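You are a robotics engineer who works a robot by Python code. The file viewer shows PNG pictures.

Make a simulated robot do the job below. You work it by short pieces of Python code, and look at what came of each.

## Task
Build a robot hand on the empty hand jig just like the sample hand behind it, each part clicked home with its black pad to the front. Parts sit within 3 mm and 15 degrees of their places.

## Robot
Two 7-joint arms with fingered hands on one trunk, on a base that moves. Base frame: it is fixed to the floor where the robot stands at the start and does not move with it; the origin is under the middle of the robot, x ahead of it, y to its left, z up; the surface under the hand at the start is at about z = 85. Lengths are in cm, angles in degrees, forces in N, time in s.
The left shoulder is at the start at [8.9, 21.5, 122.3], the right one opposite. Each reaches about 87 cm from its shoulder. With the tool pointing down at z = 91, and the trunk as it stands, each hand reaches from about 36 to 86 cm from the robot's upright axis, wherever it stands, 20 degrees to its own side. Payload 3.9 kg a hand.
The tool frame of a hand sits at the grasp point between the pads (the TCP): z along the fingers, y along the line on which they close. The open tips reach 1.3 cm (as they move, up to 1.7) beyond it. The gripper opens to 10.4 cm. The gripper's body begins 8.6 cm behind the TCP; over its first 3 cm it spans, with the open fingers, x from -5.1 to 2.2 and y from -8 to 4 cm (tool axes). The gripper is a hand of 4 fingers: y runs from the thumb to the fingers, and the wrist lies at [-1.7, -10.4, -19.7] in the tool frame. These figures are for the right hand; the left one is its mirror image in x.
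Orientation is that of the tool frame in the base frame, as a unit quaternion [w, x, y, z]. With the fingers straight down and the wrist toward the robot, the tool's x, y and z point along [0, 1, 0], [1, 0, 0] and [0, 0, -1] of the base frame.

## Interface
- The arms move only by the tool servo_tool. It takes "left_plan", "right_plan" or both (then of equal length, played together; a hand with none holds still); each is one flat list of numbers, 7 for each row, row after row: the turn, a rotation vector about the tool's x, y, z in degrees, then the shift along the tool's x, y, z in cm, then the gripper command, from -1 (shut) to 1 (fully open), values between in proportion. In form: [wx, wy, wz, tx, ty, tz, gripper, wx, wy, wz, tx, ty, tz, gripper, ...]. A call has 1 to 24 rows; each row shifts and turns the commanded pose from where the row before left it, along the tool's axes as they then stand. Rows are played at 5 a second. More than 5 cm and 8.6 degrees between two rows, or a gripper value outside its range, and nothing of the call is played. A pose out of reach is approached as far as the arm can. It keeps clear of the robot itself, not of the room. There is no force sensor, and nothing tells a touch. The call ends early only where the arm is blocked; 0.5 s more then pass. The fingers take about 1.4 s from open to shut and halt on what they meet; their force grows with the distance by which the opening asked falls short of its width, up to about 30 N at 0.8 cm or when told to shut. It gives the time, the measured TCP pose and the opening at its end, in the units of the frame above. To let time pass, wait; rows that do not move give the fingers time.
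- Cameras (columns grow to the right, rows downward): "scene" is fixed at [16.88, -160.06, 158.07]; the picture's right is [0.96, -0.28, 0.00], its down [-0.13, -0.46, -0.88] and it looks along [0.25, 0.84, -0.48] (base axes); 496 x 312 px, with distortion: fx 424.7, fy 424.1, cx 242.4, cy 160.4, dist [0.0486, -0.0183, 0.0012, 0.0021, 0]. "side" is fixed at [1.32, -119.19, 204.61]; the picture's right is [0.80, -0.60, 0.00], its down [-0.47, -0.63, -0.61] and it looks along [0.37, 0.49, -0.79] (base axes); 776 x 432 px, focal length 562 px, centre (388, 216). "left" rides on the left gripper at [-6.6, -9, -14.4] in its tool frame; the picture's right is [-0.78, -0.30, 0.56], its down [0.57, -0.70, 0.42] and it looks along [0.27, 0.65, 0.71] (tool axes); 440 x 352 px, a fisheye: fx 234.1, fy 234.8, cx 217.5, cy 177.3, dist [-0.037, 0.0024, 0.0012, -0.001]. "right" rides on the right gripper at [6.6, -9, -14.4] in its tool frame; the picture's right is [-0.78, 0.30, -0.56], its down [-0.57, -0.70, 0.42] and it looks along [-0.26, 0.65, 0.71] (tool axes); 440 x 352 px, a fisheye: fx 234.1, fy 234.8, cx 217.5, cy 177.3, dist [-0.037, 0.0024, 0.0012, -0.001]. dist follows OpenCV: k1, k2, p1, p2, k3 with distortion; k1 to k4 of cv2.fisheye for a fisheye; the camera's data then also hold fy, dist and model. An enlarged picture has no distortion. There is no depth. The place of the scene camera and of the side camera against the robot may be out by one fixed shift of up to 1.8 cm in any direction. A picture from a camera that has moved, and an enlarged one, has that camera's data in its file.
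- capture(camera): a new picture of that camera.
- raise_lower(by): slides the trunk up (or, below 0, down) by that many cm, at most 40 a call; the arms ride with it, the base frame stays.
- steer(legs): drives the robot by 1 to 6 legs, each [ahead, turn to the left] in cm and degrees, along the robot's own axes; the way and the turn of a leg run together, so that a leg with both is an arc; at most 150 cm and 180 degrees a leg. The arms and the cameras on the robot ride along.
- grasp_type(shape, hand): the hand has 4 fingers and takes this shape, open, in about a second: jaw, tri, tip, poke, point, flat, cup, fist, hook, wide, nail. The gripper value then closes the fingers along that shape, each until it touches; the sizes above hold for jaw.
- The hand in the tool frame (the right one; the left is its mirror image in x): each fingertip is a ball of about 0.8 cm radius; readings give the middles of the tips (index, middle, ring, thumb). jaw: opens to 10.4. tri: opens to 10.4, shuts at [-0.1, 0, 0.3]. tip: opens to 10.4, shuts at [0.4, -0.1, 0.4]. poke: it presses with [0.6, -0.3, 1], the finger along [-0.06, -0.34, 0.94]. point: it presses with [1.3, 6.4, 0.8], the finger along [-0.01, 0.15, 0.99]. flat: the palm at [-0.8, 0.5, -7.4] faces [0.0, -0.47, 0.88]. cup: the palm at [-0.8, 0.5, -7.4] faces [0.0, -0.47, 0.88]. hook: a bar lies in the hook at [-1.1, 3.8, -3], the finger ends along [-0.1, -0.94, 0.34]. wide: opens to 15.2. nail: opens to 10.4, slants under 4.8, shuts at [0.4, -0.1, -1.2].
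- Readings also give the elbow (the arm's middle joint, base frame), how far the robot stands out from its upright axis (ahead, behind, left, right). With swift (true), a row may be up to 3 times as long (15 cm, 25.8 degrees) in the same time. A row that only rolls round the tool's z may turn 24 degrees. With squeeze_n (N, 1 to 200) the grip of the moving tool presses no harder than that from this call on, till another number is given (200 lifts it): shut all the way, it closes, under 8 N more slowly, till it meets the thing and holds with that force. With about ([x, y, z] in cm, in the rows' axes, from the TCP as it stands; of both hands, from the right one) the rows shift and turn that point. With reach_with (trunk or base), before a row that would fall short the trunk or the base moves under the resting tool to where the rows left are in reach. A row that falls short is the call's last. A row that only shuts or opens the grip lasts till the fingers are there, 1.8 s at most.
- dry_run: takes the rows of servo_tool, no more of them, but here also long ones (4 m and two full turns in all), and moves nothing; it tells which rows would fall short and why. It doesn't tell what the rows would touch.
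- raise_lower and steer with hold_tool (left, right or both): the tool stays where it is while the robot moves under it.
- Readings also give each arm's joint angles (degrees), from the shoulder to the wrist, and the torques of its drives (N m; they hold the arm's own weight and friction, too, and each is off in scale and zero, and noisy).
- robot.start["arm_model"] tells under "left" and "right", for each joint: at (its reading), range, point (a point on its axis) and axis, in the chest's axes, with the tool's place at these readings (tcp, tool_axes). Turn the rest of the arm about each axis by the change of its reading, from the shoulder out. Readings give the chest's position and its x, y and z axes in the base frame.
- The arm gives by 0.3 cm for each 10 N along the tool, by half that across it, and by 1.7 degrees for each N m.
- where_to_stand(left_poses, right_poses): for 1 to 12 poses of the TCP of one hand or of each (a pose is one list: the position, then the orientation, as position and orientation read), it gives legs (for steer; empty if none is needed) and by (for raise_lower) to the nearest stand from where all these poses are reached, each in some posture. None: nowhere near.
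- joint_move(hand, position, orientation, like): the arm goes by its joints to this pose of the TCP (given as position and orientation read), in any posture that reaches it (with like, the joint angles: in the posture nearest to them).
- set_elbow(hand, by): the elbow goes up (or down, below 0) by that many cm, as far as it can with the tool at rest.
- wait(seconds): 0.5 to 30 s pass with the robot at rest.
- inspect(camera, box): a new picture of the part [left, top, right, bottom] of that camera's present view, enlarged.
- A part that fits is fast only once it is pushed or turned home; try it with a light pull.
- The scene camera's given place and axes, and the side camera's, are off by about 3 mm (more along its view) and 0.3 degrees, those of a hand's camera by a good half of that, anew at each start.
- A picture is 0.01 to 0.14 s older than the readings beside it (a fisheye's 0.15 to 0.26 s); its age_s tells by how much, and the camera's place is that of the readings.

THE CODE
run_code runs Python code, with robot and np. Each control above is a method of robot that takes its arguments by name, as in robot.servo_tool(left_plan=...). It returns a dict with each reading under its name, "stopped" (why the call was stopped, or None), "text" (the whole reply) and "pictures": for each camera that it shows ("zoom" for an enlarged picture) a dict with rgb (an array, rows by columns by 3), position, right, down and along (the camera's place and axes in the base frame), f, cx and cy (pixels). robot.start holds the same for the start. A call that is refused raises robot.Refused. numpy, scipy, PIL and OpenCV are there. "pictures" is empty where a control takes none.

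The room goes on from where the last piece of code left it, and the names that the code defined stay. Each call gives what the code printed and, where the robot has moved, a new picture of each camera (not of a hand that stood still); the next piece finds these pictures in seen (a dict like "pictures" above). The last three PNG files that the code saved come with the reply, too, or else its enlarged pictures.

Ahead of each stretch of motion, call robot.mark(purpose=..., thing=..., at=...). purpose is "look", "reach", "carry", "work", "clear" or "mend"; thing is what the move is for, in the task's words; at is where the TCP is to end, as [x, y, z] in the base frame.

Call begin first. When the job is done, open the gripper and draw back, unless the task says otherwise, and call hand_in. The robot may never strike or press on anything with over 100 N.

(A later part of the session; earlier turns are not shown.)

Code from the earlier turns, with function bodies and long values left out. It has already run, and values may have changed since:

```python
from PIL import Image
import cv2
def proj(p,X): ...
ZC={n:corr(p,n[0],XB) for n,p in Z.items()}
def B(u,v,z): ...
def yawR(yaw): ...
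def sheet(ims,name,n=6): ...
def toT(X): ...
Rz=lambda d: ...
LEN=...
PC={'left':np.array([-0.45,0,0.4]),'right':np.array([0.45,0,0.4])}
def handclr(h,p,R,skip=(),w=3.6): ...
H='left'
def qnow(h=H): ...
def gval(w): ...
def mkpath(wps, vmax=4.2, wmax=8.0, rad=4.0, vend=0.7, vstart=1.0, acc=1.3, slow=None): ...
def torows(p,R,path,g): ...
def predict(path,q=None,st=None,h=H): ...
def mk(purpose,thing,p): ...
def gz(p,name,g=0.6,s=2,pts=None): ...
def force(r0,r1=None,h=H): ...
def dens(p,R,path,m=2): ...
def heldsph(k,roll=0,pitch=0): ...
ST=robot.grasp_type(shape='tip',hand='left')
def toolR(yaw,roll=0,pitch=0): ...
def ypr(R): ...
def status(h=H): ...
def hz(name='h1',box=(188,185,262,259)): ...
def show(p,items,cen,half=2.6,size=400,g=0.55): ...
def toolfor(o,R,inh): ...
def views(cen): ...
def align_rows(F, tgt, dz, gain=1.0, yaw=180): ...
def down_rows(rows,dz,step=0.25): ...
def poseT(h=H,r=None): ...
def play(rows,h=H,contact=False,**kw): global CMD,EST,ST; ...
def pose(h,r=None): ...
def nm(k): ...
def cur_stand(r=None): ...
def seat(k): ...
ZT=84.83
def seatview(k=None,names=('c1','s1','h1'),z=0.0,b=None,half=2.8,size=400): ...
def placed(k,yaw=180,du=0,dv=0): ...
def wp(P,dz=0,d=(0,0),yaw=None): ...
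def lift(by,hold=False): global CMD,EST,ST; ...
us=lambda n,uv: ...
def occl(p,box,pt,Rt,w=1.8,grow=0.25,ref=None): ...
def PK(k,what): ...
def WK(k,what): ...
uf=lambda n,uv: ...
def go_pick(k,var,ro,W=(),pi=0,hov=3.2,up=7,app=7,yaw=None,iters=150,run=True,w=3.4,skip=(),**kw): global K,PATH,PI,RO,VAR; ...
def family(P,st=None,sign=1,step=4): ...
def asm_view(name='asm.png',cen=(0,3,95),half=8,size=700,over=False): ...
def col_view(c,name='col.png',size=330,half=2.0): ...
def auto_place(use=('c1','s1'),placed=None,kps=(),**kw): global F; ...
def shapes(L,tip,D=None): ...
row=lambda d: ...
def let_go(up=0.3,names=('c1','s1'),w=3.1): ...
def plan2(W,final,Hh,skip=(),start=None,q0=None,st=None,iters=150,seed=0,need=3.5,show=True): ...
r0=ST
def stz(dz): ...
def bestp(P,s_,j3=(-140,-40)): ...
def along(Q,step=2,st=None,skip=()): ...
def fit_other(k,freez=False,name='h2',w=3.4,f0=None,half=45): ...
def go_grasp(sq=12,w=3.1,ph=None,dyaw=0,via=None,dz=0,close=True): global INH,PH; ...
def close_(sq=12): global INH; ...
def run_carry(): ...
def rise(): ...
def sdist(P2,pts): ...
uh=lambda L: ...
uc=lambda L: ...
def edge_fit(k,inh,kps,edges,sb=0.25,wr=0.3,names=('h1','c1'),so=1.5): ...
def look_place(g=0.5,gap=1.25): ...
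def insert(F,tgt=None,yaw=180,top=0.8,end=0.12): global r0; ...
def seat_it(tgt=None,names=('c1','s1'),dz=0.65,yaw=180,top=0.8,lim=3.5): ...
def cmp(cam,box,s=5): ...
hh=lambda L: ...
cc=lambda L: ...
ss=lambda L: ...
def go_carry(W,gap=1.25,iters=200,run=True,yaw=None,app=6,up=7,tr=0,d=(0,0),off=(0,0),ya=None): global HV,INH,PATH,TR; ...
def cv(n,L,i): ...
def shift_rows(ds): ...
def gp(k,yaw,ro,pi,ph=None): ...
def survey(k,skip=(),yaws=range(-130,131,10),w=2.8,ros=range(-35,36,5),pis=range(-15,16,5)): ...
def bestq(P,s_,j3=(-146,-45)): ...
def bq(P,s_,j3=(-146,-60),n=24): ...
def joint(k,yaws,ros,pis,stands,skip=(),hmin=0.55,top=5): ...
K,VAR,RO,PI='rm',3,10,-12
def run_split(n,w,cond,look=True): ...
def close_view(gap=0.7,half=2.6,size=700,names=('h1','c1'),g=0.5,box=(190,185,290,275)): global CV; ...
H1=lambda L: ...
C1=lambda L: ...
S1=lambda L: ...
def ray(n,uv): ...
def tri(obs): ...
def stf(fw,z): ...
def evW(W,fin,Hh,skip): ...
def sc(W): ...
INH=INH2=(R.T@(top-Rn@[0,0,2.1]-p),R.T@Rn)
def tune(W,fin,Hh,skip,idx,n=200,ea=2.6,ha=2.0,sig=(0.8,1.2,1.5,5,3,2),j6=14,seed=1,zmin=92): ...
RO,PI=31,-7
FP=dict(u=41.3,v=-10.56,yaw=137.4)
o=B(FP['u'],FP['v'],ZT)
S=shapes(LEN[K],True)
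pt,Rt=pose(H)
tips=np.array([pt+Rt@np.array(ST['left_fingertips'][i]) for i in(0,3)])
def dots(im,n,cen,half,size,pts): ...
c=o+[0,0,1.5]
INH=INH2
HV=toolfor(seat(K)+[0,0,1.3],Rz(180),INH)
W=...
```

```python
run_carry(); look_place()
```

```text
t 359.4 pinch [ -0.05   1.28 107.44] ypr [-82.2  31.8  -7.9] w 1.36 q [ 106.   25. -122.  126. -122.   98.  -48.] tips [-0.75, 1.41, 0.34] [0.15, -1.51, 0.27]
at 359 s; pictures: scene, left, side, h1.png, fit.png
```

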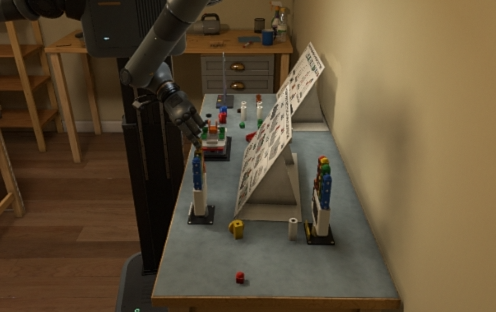

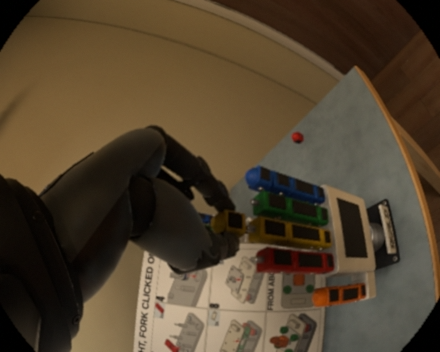

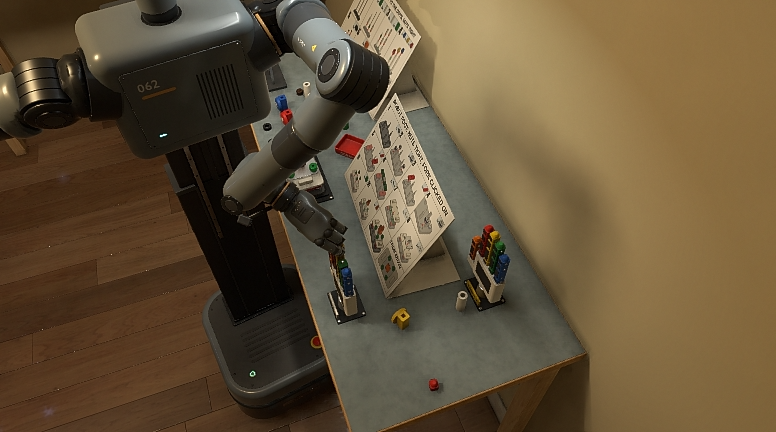

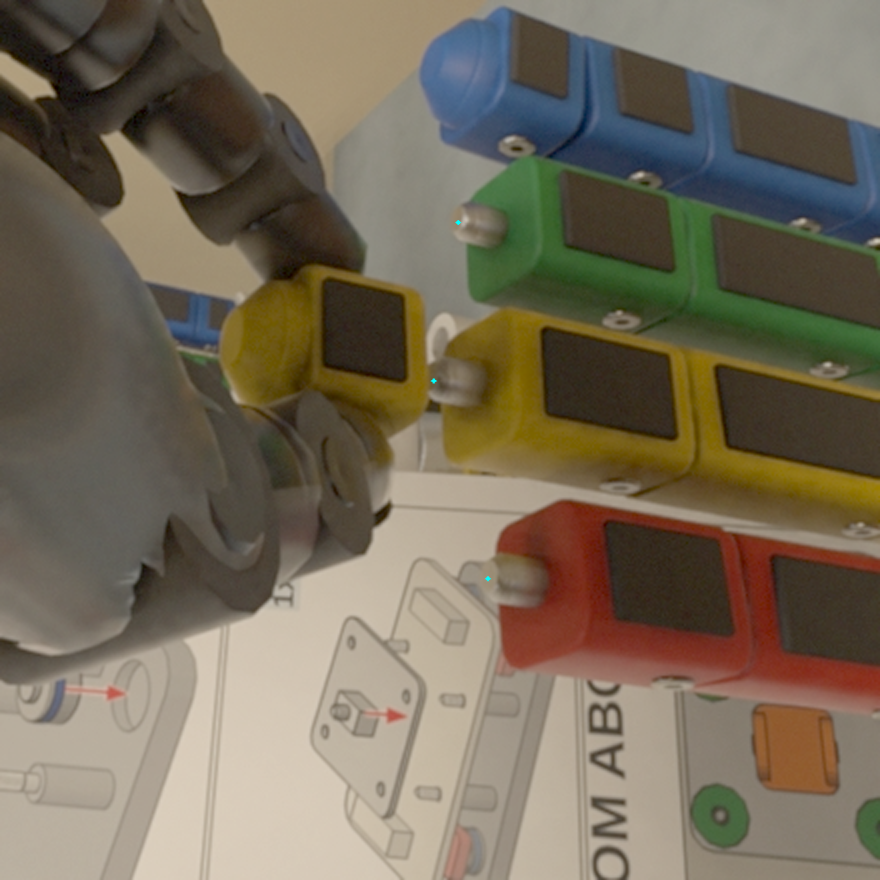

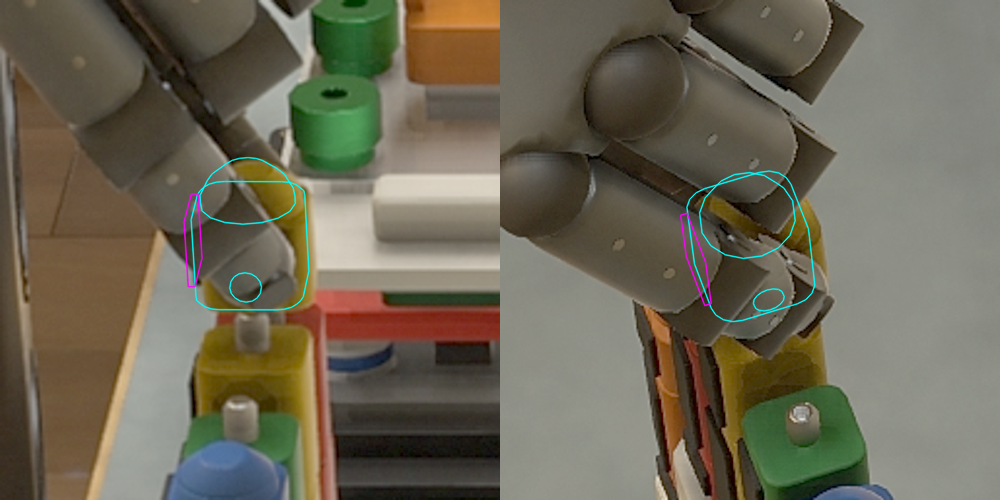

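```python
hz('h2',(235,160,305,215)); gz(ZC['h2'],'h1.png',g=0.5)
close_view(0.7,half=2.4,size=660,names=('h1','c1','s1'),box=(200,190,290,265))
```

```text
at 359 s; pictures: h1.png, fit.png
```

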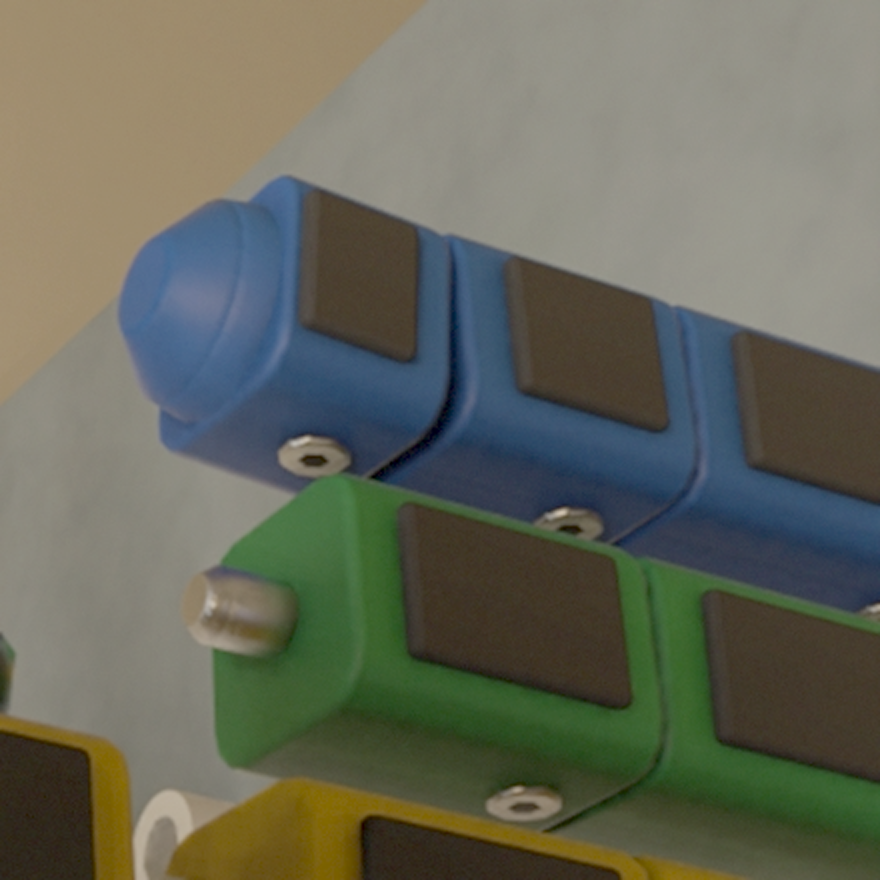

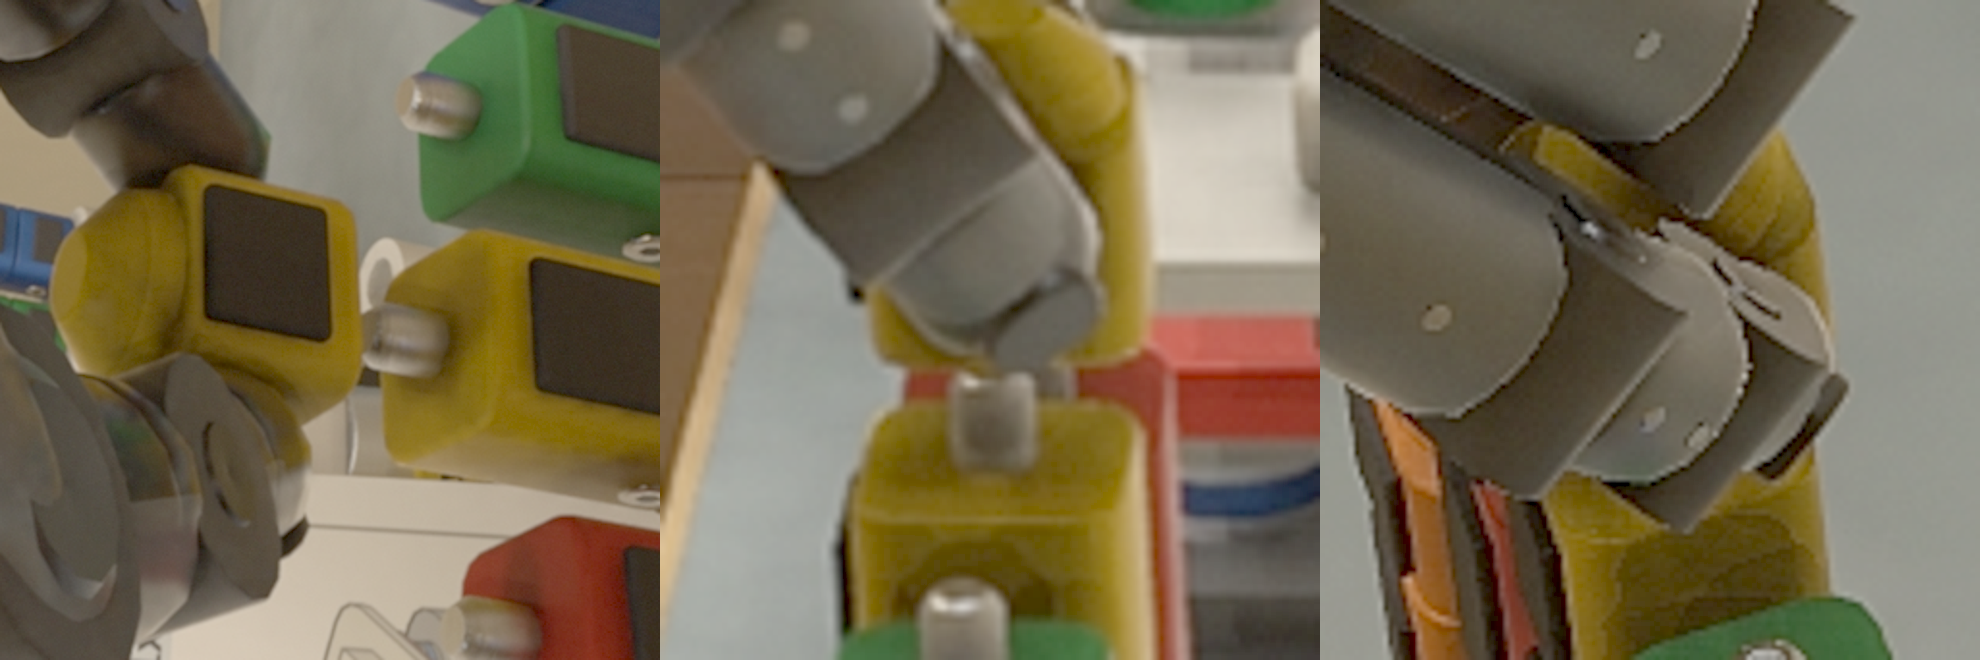

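```python
H1=lambda L:cv('h1',L,0); C1=lambda L:cv('c1',L,1); S1=lambda L:cv('s1',L,2)
KP=[('h1',WK('gm','top'),H1([(407,100)])[0]),('h1',WK('rm','top'),H1([(453,628)])[0]),('h1',WK('ym','top'),H1([(368,335)])[0]),('h1',WK('gm','rivL'),H1([(645,247)])[0]),('h1',WK('ym','rivL'),H1([(641,497)])[0]),('c1',WK('gm','top'),C1([(962,597)])[0])]
ED=[('h1',None,'body',H1([(192,165),(260,183),(340,201),(357,280),(360,360),(335,403)])),('h1',None,'pad',H1([(265,196),(265,329)])),('h1','ym','body',H1([(420,258),(475,230),(560,248),(383,300),(385,440),(410,470)])),('h1','ym','pad',H1([(600,268),(600,402)])),
 ('c1',None,'body',C1([(1150,250),(1150,330),(1100,362),(905,365),(868,320)])),('c1',None,'pad',C1([(848,285)])),('c1','ym','body',C1([(857,560),(860,630),(1148,560),(1152,630),(920,405),(1090,402)])),
 ('s1',None,'body',S1([(1815,200),(1828,300)])),('s1','ym','body',S1([(1822,500),(1832,580),(1565,560)]))]
F=edge_fit(K,INH,KP,ED,wr=0.1,names=('h1','c1','s1'))
```

```text
part-seat [ 0.16 -0.03  1.17] yaw,tilt u,v [-176.5   -0.8    0. ] bias [ 0.1  -0.09 -0.06] px [-0.6 -0.2  2.2 -0.6  1.4  0. ] cost 81.3 res [-1.8, -0.5, -3.0, -1.2, -0.5, -0.8, 1.2, 1.9, 3.3, -1.3, -0.1, -0.7, -0.0, -1.0, 0.1, -0.1, 0.3, -0.9, -0.0, -0.2, 0.3, -0.8, -0.4, 0.9, 0.3, 0.2, 2.6, -0.6, 0.7, 1.6, 0.4, 0.0, 0.6, 0.6, 1.0, 1.3, 0.5, 0.5, 0.7, 1.1, -0.4, -0.9, -1.6, -1.3, -4.6]
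at 359 s; pictures: fit.png
```

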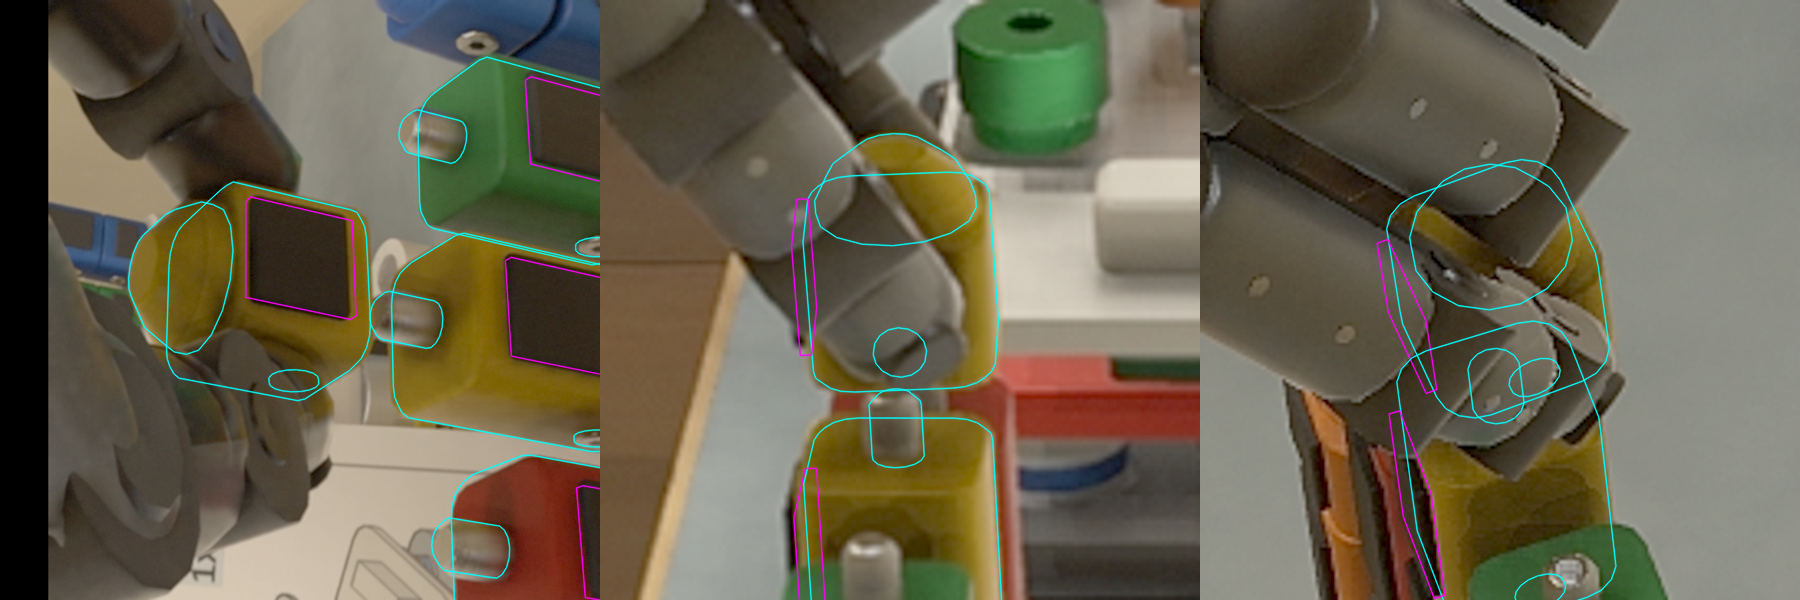

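```python
F['o']=F['o']+[-0.015,0,0]
rp=ST; insert(F); Fo=force(rp); SEQ=[seatview(names=('h1','c1'))]
if Fo[2]>-4:
    mk('work',nm(K),poseT()[0]-[0,0,0.15]); play(down_rows([],0.65,0.22),contact=True); print('press',force(r0)); SEQ.append(seatview(names=('h1','c1')))
sheet([s[i] for i in range(2) for s in SEQ],'fit.png',len(SEQ))
```

```text
hand at seat (np.float64(0.18023832087845226), 'pin_r')
t 360.7 pinch [ -0.17   1.33 106.39] ypr [-85.6  31.   -7.8] w 1.35 q [ 105.   24. -124.  127. -126.   97.  -47.] tips [-0.75, 1.41, 0.34] [0.15, -1.51, 0.27]
force [ 0.54  0.74 -6.61]
at 361 s; pictures: scene, left, side, fit.png
```

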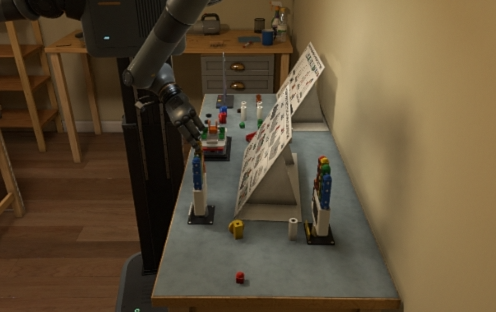

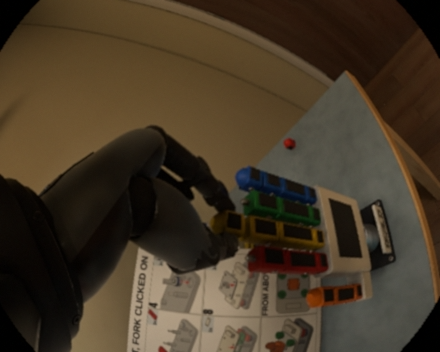

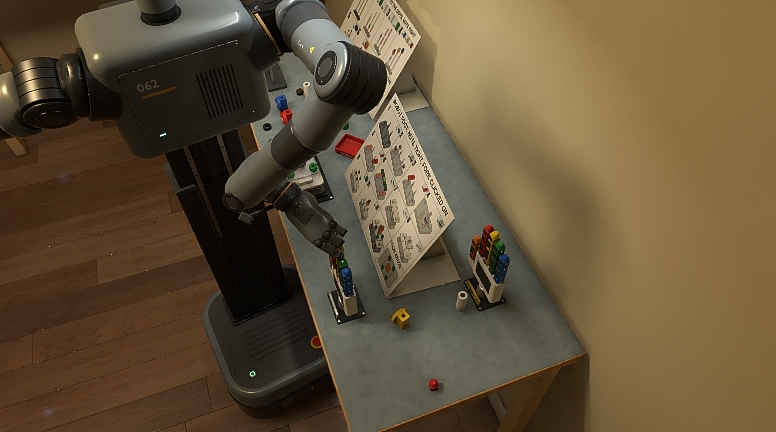

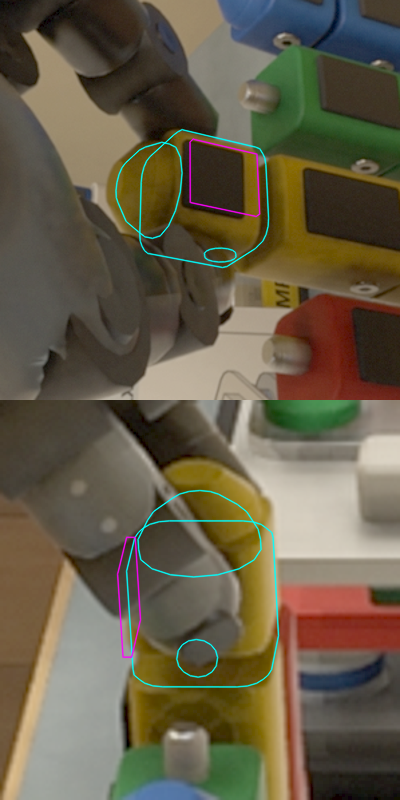

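```python
close_view(0.3,half=2.2,size=660,names=('h1','c1','s1'),box=(200,190,290,265))
```

```text
at 361 s; pictures: fit.png
```

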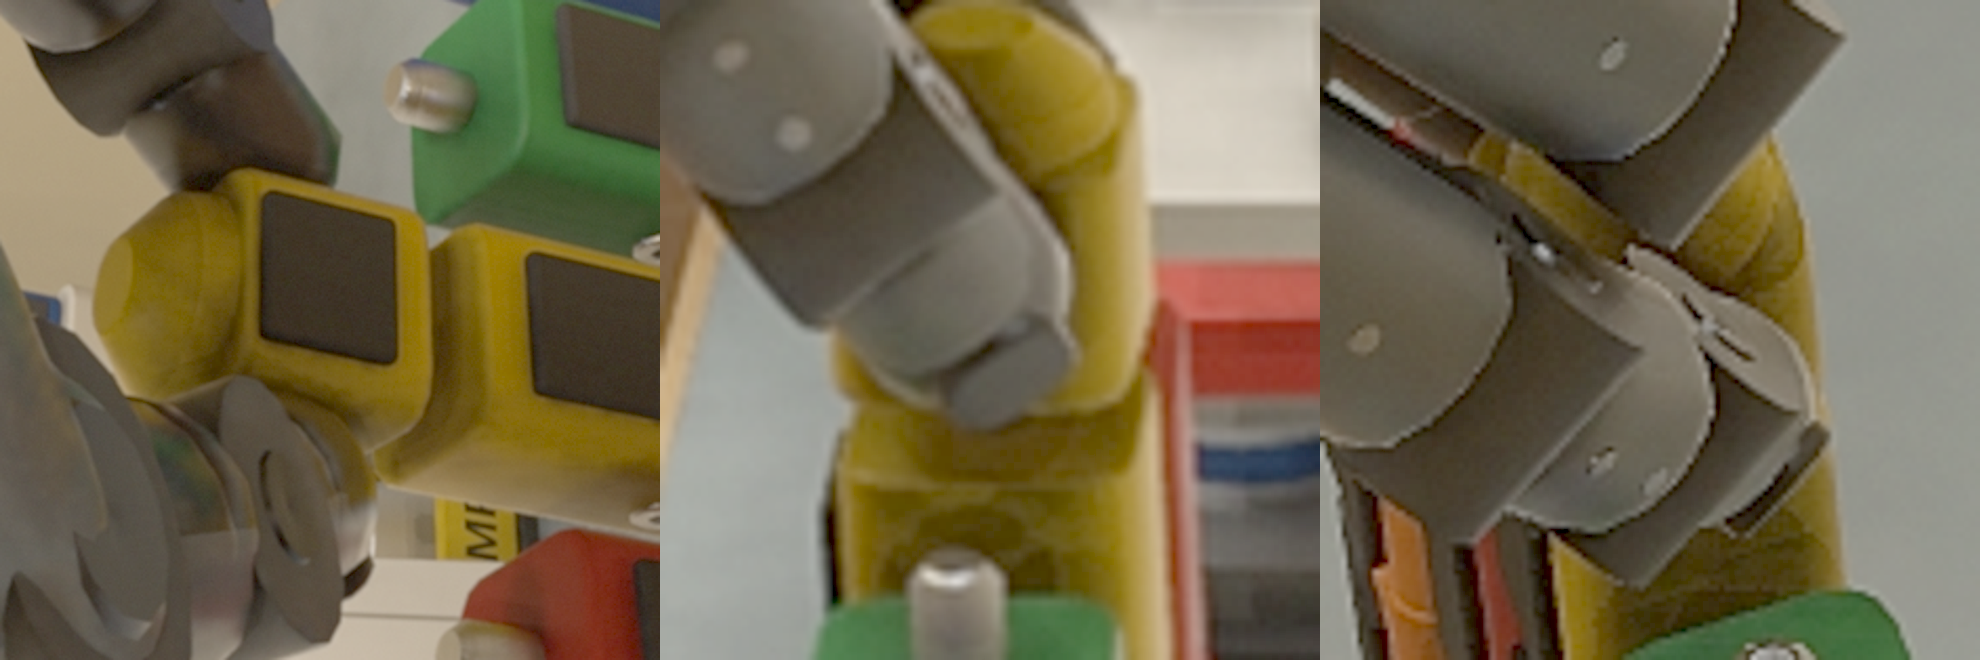

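```python
KP=[('h1',WK('gm','top'),H1([(397,93)])[0]),('h1',WK('gm','rivL'),H1([(651,247)])[0]),('h1',WK('ym','rivL'),H1([(648,517)])[0]),('c1',WK('gm','top'),C1([(955,572)])[0])]
ED=[('h1',None,'body',H1([(247,168),(330,190),(412,211),(430,300),(432,400),(405,436),(375,450)])),('h1',None,'pad',H1([(330,205),(330,352)])),('h1','ym','body',H1([(472,225),(560,243),(376,470),(392,486),(500,506)])),('h1','ym','pad',H1([(590,264),(590,405)])),
 ('c1',None,'body',C1([(1146,180),(1152,290),(831,360),(875,404),(1090,412)])),('c1','ym','body',C1([(840,500),(845,580),(1163,500),(1167,600)]))]
F2=edge_fit(K,F['inh'],KP,ED,wr=0.1,names=('h1','c1'),sb=0.5)
```

```text
part-seat [ 0.01 -0.    0.42] yaw,tilt u,v [179.3  -2.8   1.6] bias [ 0.44 -0.2  -0.46] px [-0.2 -0.5  0.   0.   2.1  0.8] cost 70.3 res [-4.1, -0.0, 0.5, 3.5, 3.4, -3.2, 0.5, -1.4, 0.9, -0.2, -0.0, -0.4, 0.9, 0.7, -0.4, 0.1, -0.2, -1.1, 0.2, 0.9, -0.1, -0.7, 0.3, 0.2, 1.0, -0.0, 0.3, -2.2, 0.7, 0.4, 0.4, 0.0, -0.2]
at 361 s; pictures: fit.png
```

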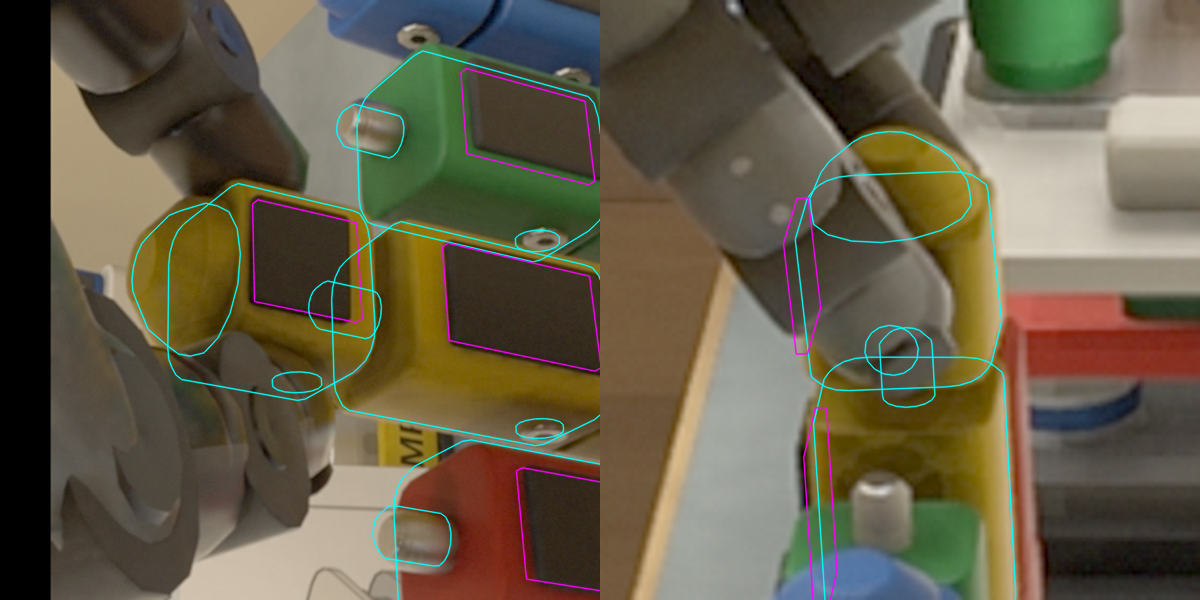

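```python
mk('work',nm(K),poseT()[0]-[0,0,0.3]); a=align_rows(F2,seat(K),0.47); print(a.round(2))
play(np.r_[a,down_rows(a,0.35,0.18)],contact=True); status(); print('force',force(rp)); close_view(0.1,half=2.2,size=660,names=('h1','c1'),box=(200,190,290,265))
```

```text
[[ 1.58 -1.3   0.01  0.05  0.05 -0.01 -1.  ]
 [ 0.99 -0.81  0.01  0.03  0.03 -0.01 -1.  ]]
t 361.9 pinch [ -0.12   1.29 106.13] ypr [-84.6  28.3  -6. ] w 1.35 q [ 106.   27. -124.  128. -126.   94.  -48.] tips [-0.75, 1.41, 0.34] [0.15, -1.51, 0.27]
force [-0.01  0.13 -7.16]
at 362 s; pictures: scene, side, fit.png
```

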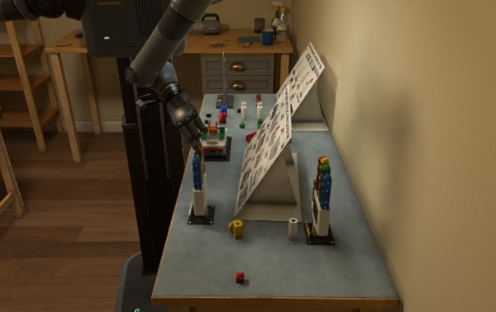

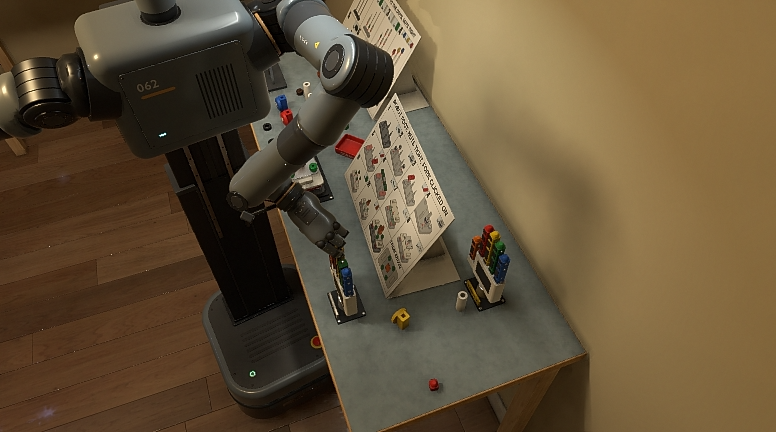

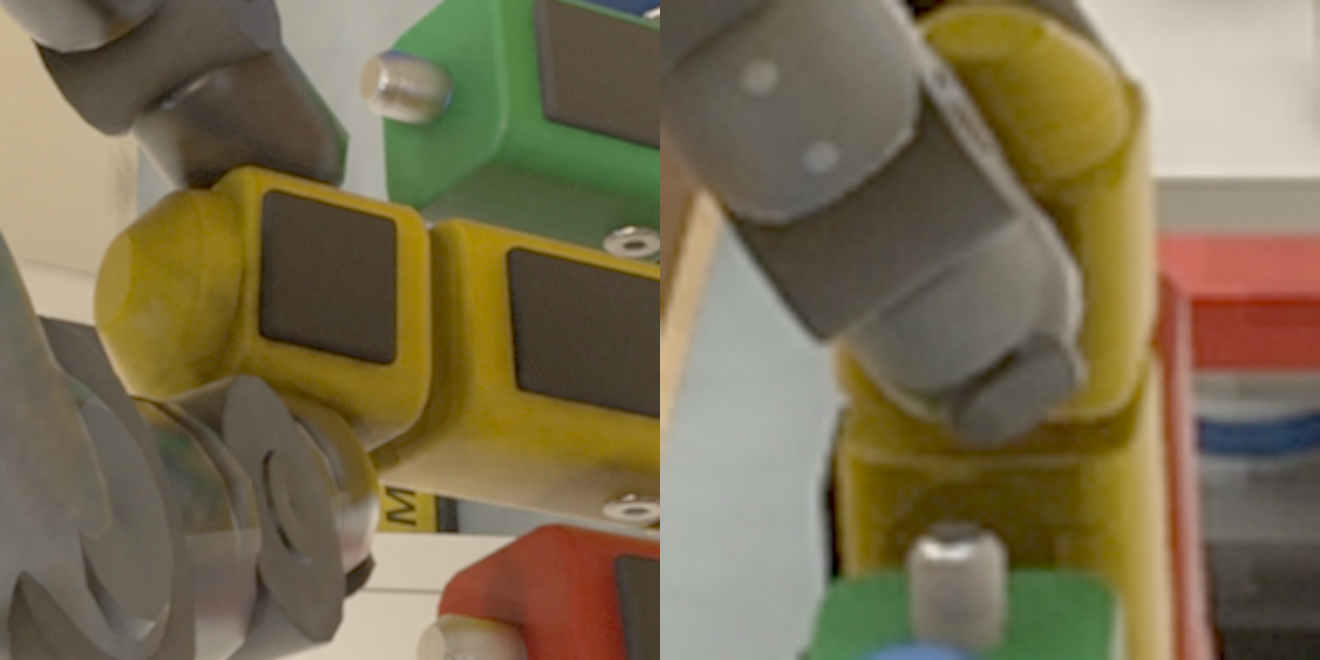

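```python
play(down_rows([],0.45,0.16),contact=True); status(); print('force',force(rp)); close_view(0.1,half=2.2,size=660,names=('h1','c1'),box=(200,190,290,265))
```

```text
t 362.8 pinch [ -0.12   1.29 105.68] ypr [-84.6  28.3  -6. ] w 1.36 q [ 105.   26. -124.  127. -126.   94.  -47.] tips [-0.75, 1.41, 0.34] [0.15, -1.5, 0.3]
force [  0.32  -0.4  -12.81]
at 363 s; pictures: scene, left, side, fit.png
```

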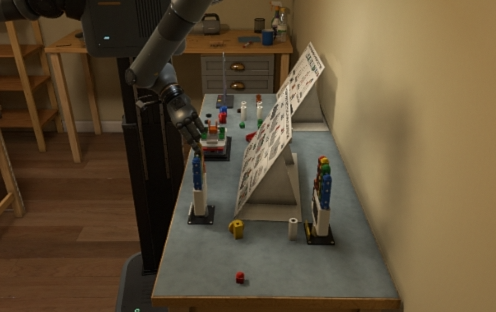

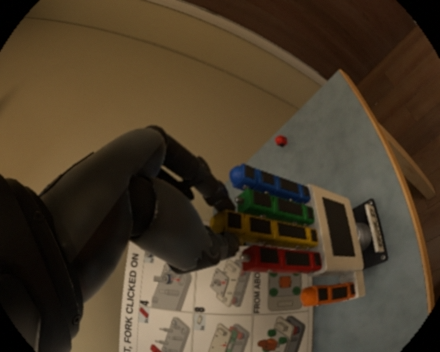

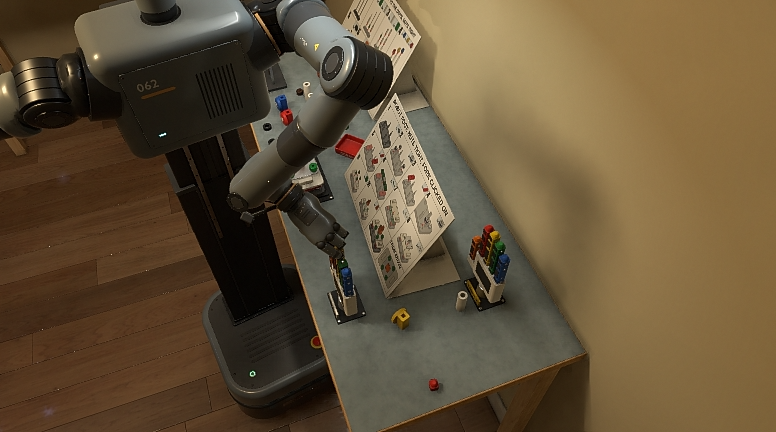

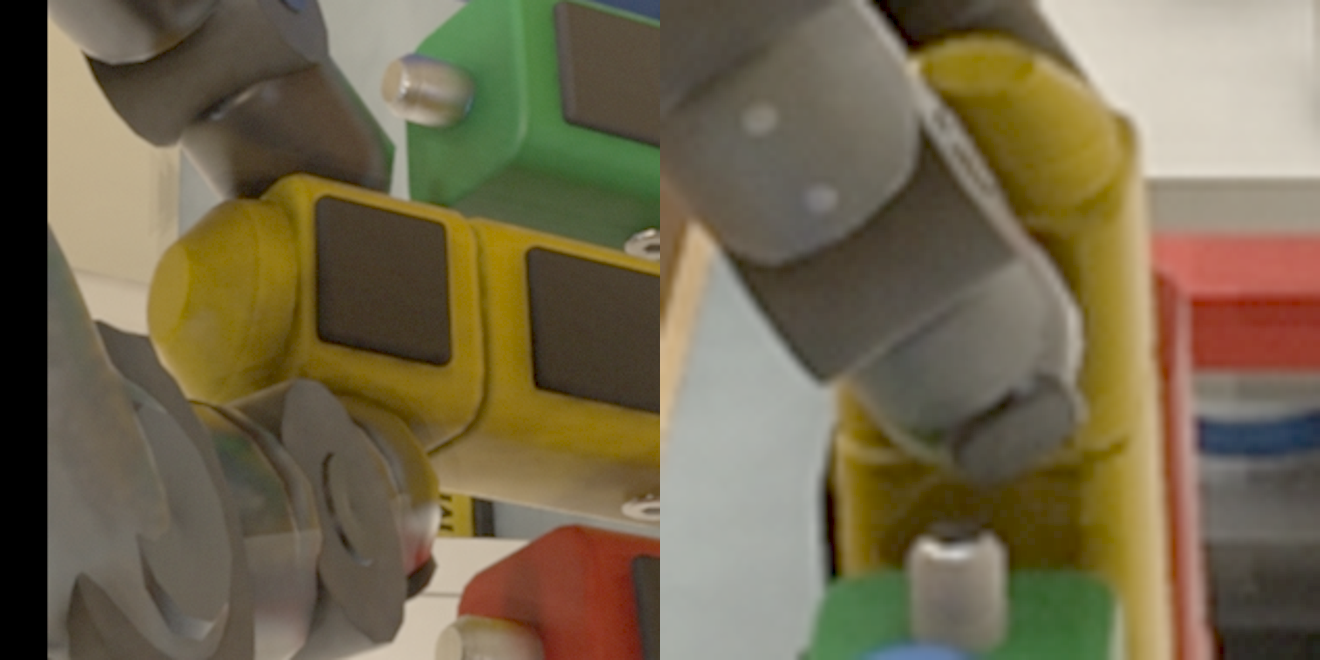

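```python
mk('clear',nm(K),poseT()[0]+[0,0,2.6])
r=shift_rows([(0,0,0.3),(0,0,0.22),(0,-0.05,0.05),(0,-0.05,0.15),(0,0,0.4),(0,0,1.0),(0,0,0.8)]); r[3:5,6]=gval(2.25); r[5:,6]=gval(2.6); play(r); status()
hz('h2',(235,165,335,290)); gz(ZC['h2'],'h1.png',g=0.5)
```

```text
t 364.6 pinch [ -0.11   1.15 108.6 ] ypr [-84.5  28.3  -6. ] w 2.59 q [ 109.   29. -122.  130. -124.   93.  -49.] tips [-0.93, 1.98, 0.36] [-0.04, -2.26, 0.32]
at 365 s; pictures: scene, left, side, h1.png
```

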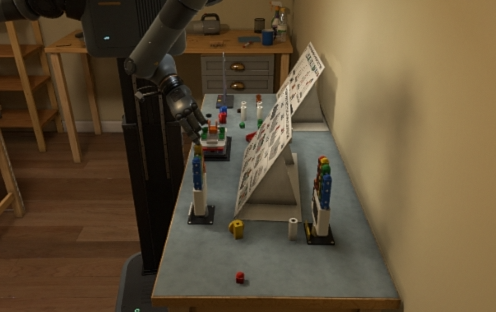

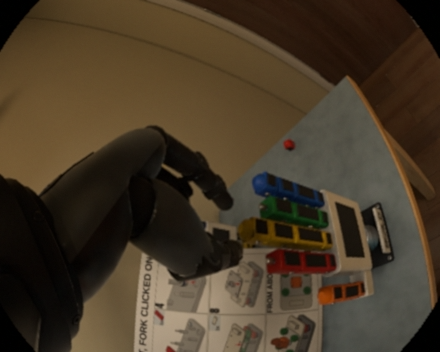

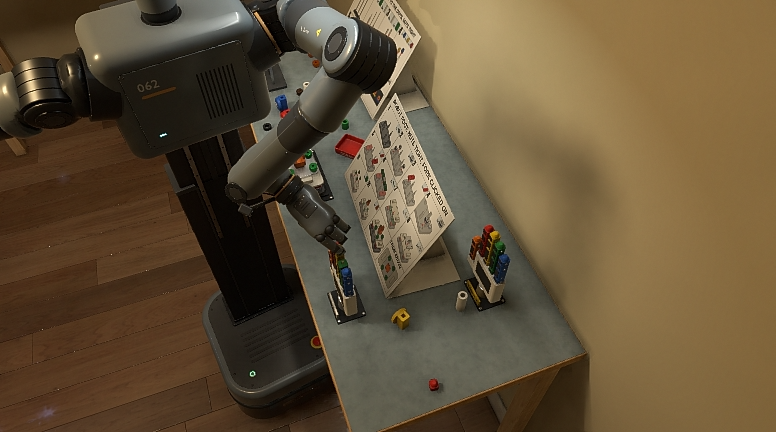

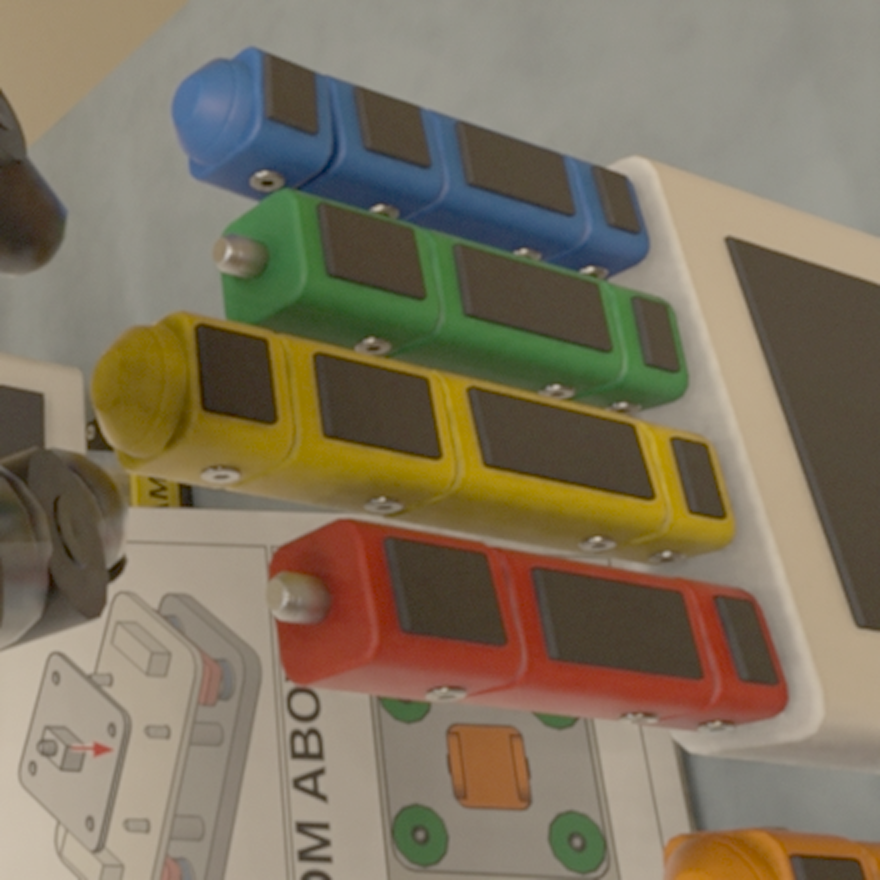

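```python
placed('yt',180); K='bt'
p,R=poseT(); R1=toolR(-86,26,0); c0=p+R@PC[H]; tgt=np.array([-0.08,-3.72,107.1])
path=mkpath([(p,R),(c0+[0,-0.3,1.3]-R@PC[H],R),(np.array([-0.08,-3.6,109.8])-R1@PC[H],R1),(tgt-R1@PC[H],R1)],vmax=2.0,wmax=5,rad=1.2,vstart=0.9,vend=0.8)
full=dens(p,R,path); Q,ok=predict(full,qnow(),cur_stand()); print(ok,np.round(Q[-1]),[np.round(p+R@PC[H],1).tolist() for p,R in path])
ws=np.interp(np.arange(len(path)),[0,1,3,99],[2.6,2.6,0,0]); print([(round(handclr(H,*P,skip=('pin_b','col_b'),w=max(w,0.05))[0],2)) for P,w in zip(path,ws)])
rows=torows(p,R,path,-1); rows[:2,6]=gval(2.6); rows[2,6]=gval(1.3)
```

```text
True [ 110.   35. -124.  123. -124.   80.  -63.] [[-0.1, 1.0, 109.4], [-0.1, -0.4, 109.9], [-0.1, -2.1, 109.8], [-0.1, -3.4, 109.4], [-0.1, -3.7, 107.8], [-0.1, -3.7, 107.1]]
[np.float64(1.17), np.float64(1.25), np.float64(1.68), np.float64(2.81), np.float64(2.14), np.float64(1.58)]
at 365 s; pictures: none, as the robot has not moved
```

```python
mk('mend',nm('bt'),path[-1][0]); play(rows,squeeze_n=12); status(); rp=ST
pt,Rt=pose(H); tips=np.array([pt+Rt@np.array(ST['left_fingertips'][i]) for i in(0,3)]); print([toT(t) for t in tips])
views(seat('bt')+[0,0,2]); hz('h1',(195,190,285,265)); c=B(*seat('bt'))+[0,0,2]
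sheet([dots(show(ZC[n],[(B(*seat('bt')),yawR(176),shapes(LEN['bt'],True),1)],c,3.0,600),n,c,3.0,600,tips) for n in('h1','c1','s1')],'fit.png',3)
```

```text
t 366.3 pinch [ -0.08  -3.68 107.13] ypr [-86.1  26.1   0. ] w 0.0 q [ 110.   35. -124.  123. -124.   80.  -63.] tips [-0.68, 0.46, 0.48] [0.03, -0.79, 0.28]
[array([ -0.08,  -4.28, 106.96]), array([  0.12,  -2.89, 107.34])]
at 366 s; pictures: scene, left, side, fit.png
```

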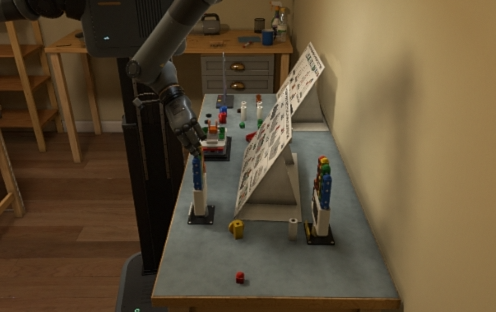

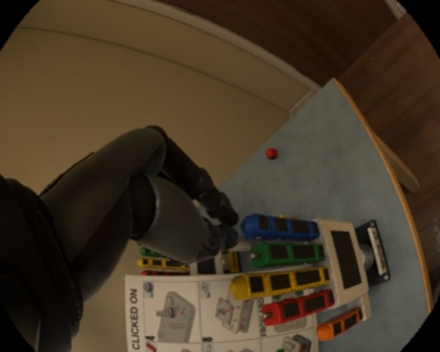

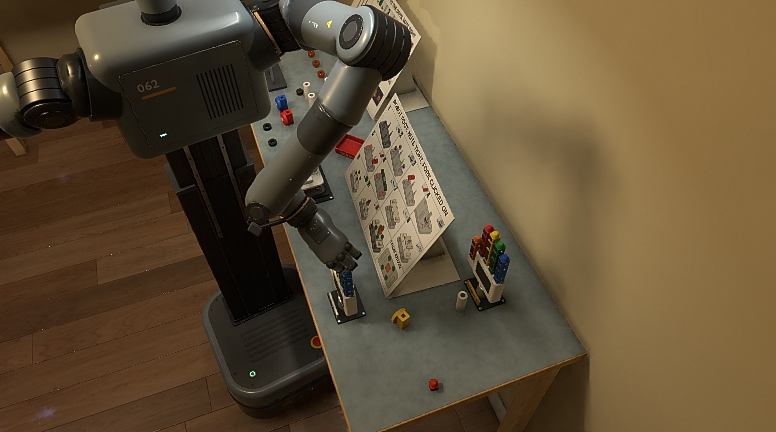

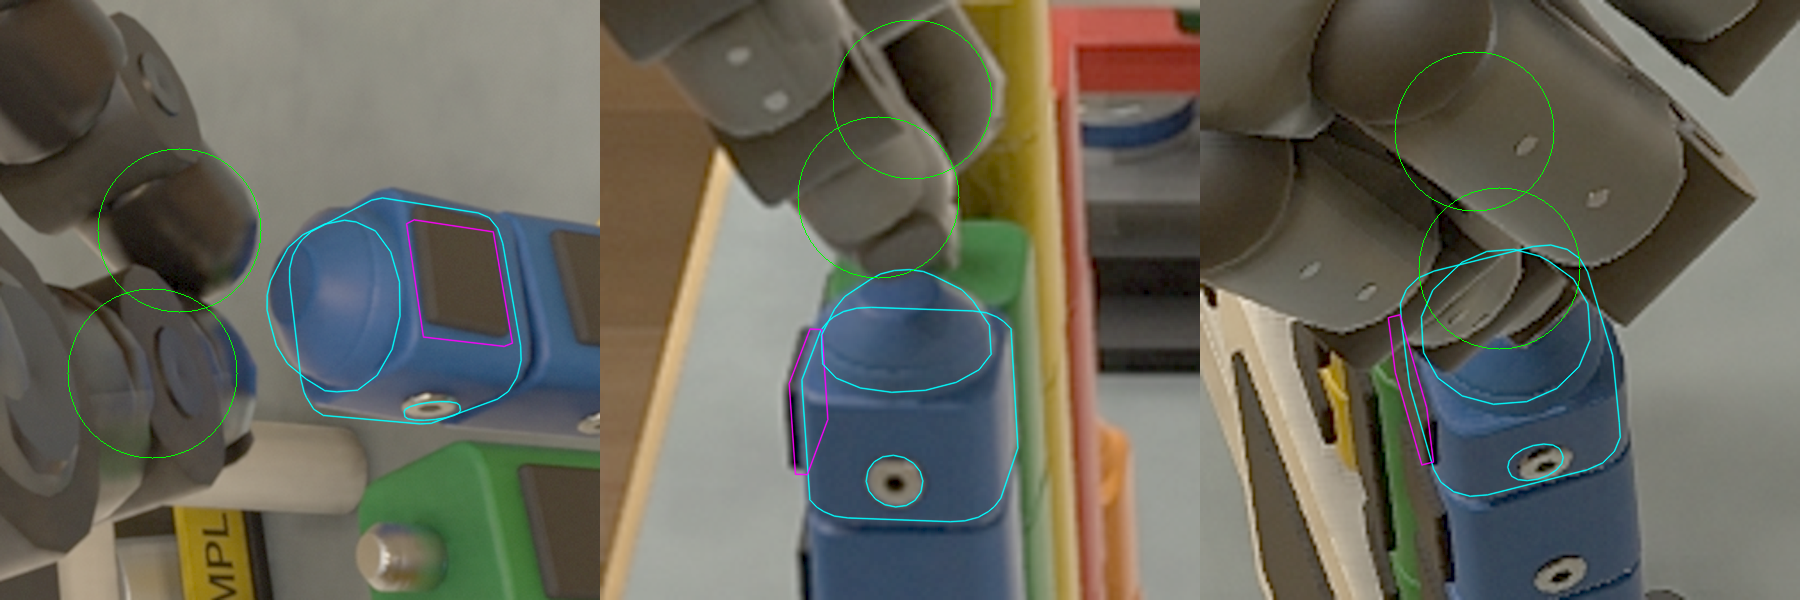

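```python
def seam(): hz('h1',(225,195,285,255)); return np.asarray(Image.fromarray((255*(np.asarray(ZC['h1']['rgb'])/255.)**0.5).astype(np.uint8)).resize((560,560),Image.BICUBIC))
SEQ=[seam()]; mk('work',nm('bt'),poseT()[0]-[0,0,0.6])
play(down_rows([],1.1,0.22),contact=True); status(); print('force',force(rp)); SEQ.append(seam()); sheet(SEQ,'fit.png',2)
```

```text
t 367.8 pinch [ -0.08  -3.68 106.03] ypr [-86.1  26.1   0. ] w 0.0 q [ 109.   34. -124.  122. -125.   80.  -62.] tips [-0.73, 0.01, 0.31] [0.25, -0.68, 0.17]
force [ -1.34  -0.55 -15.13]
at 368 s; pictures: scene, left, side, fit.png
```

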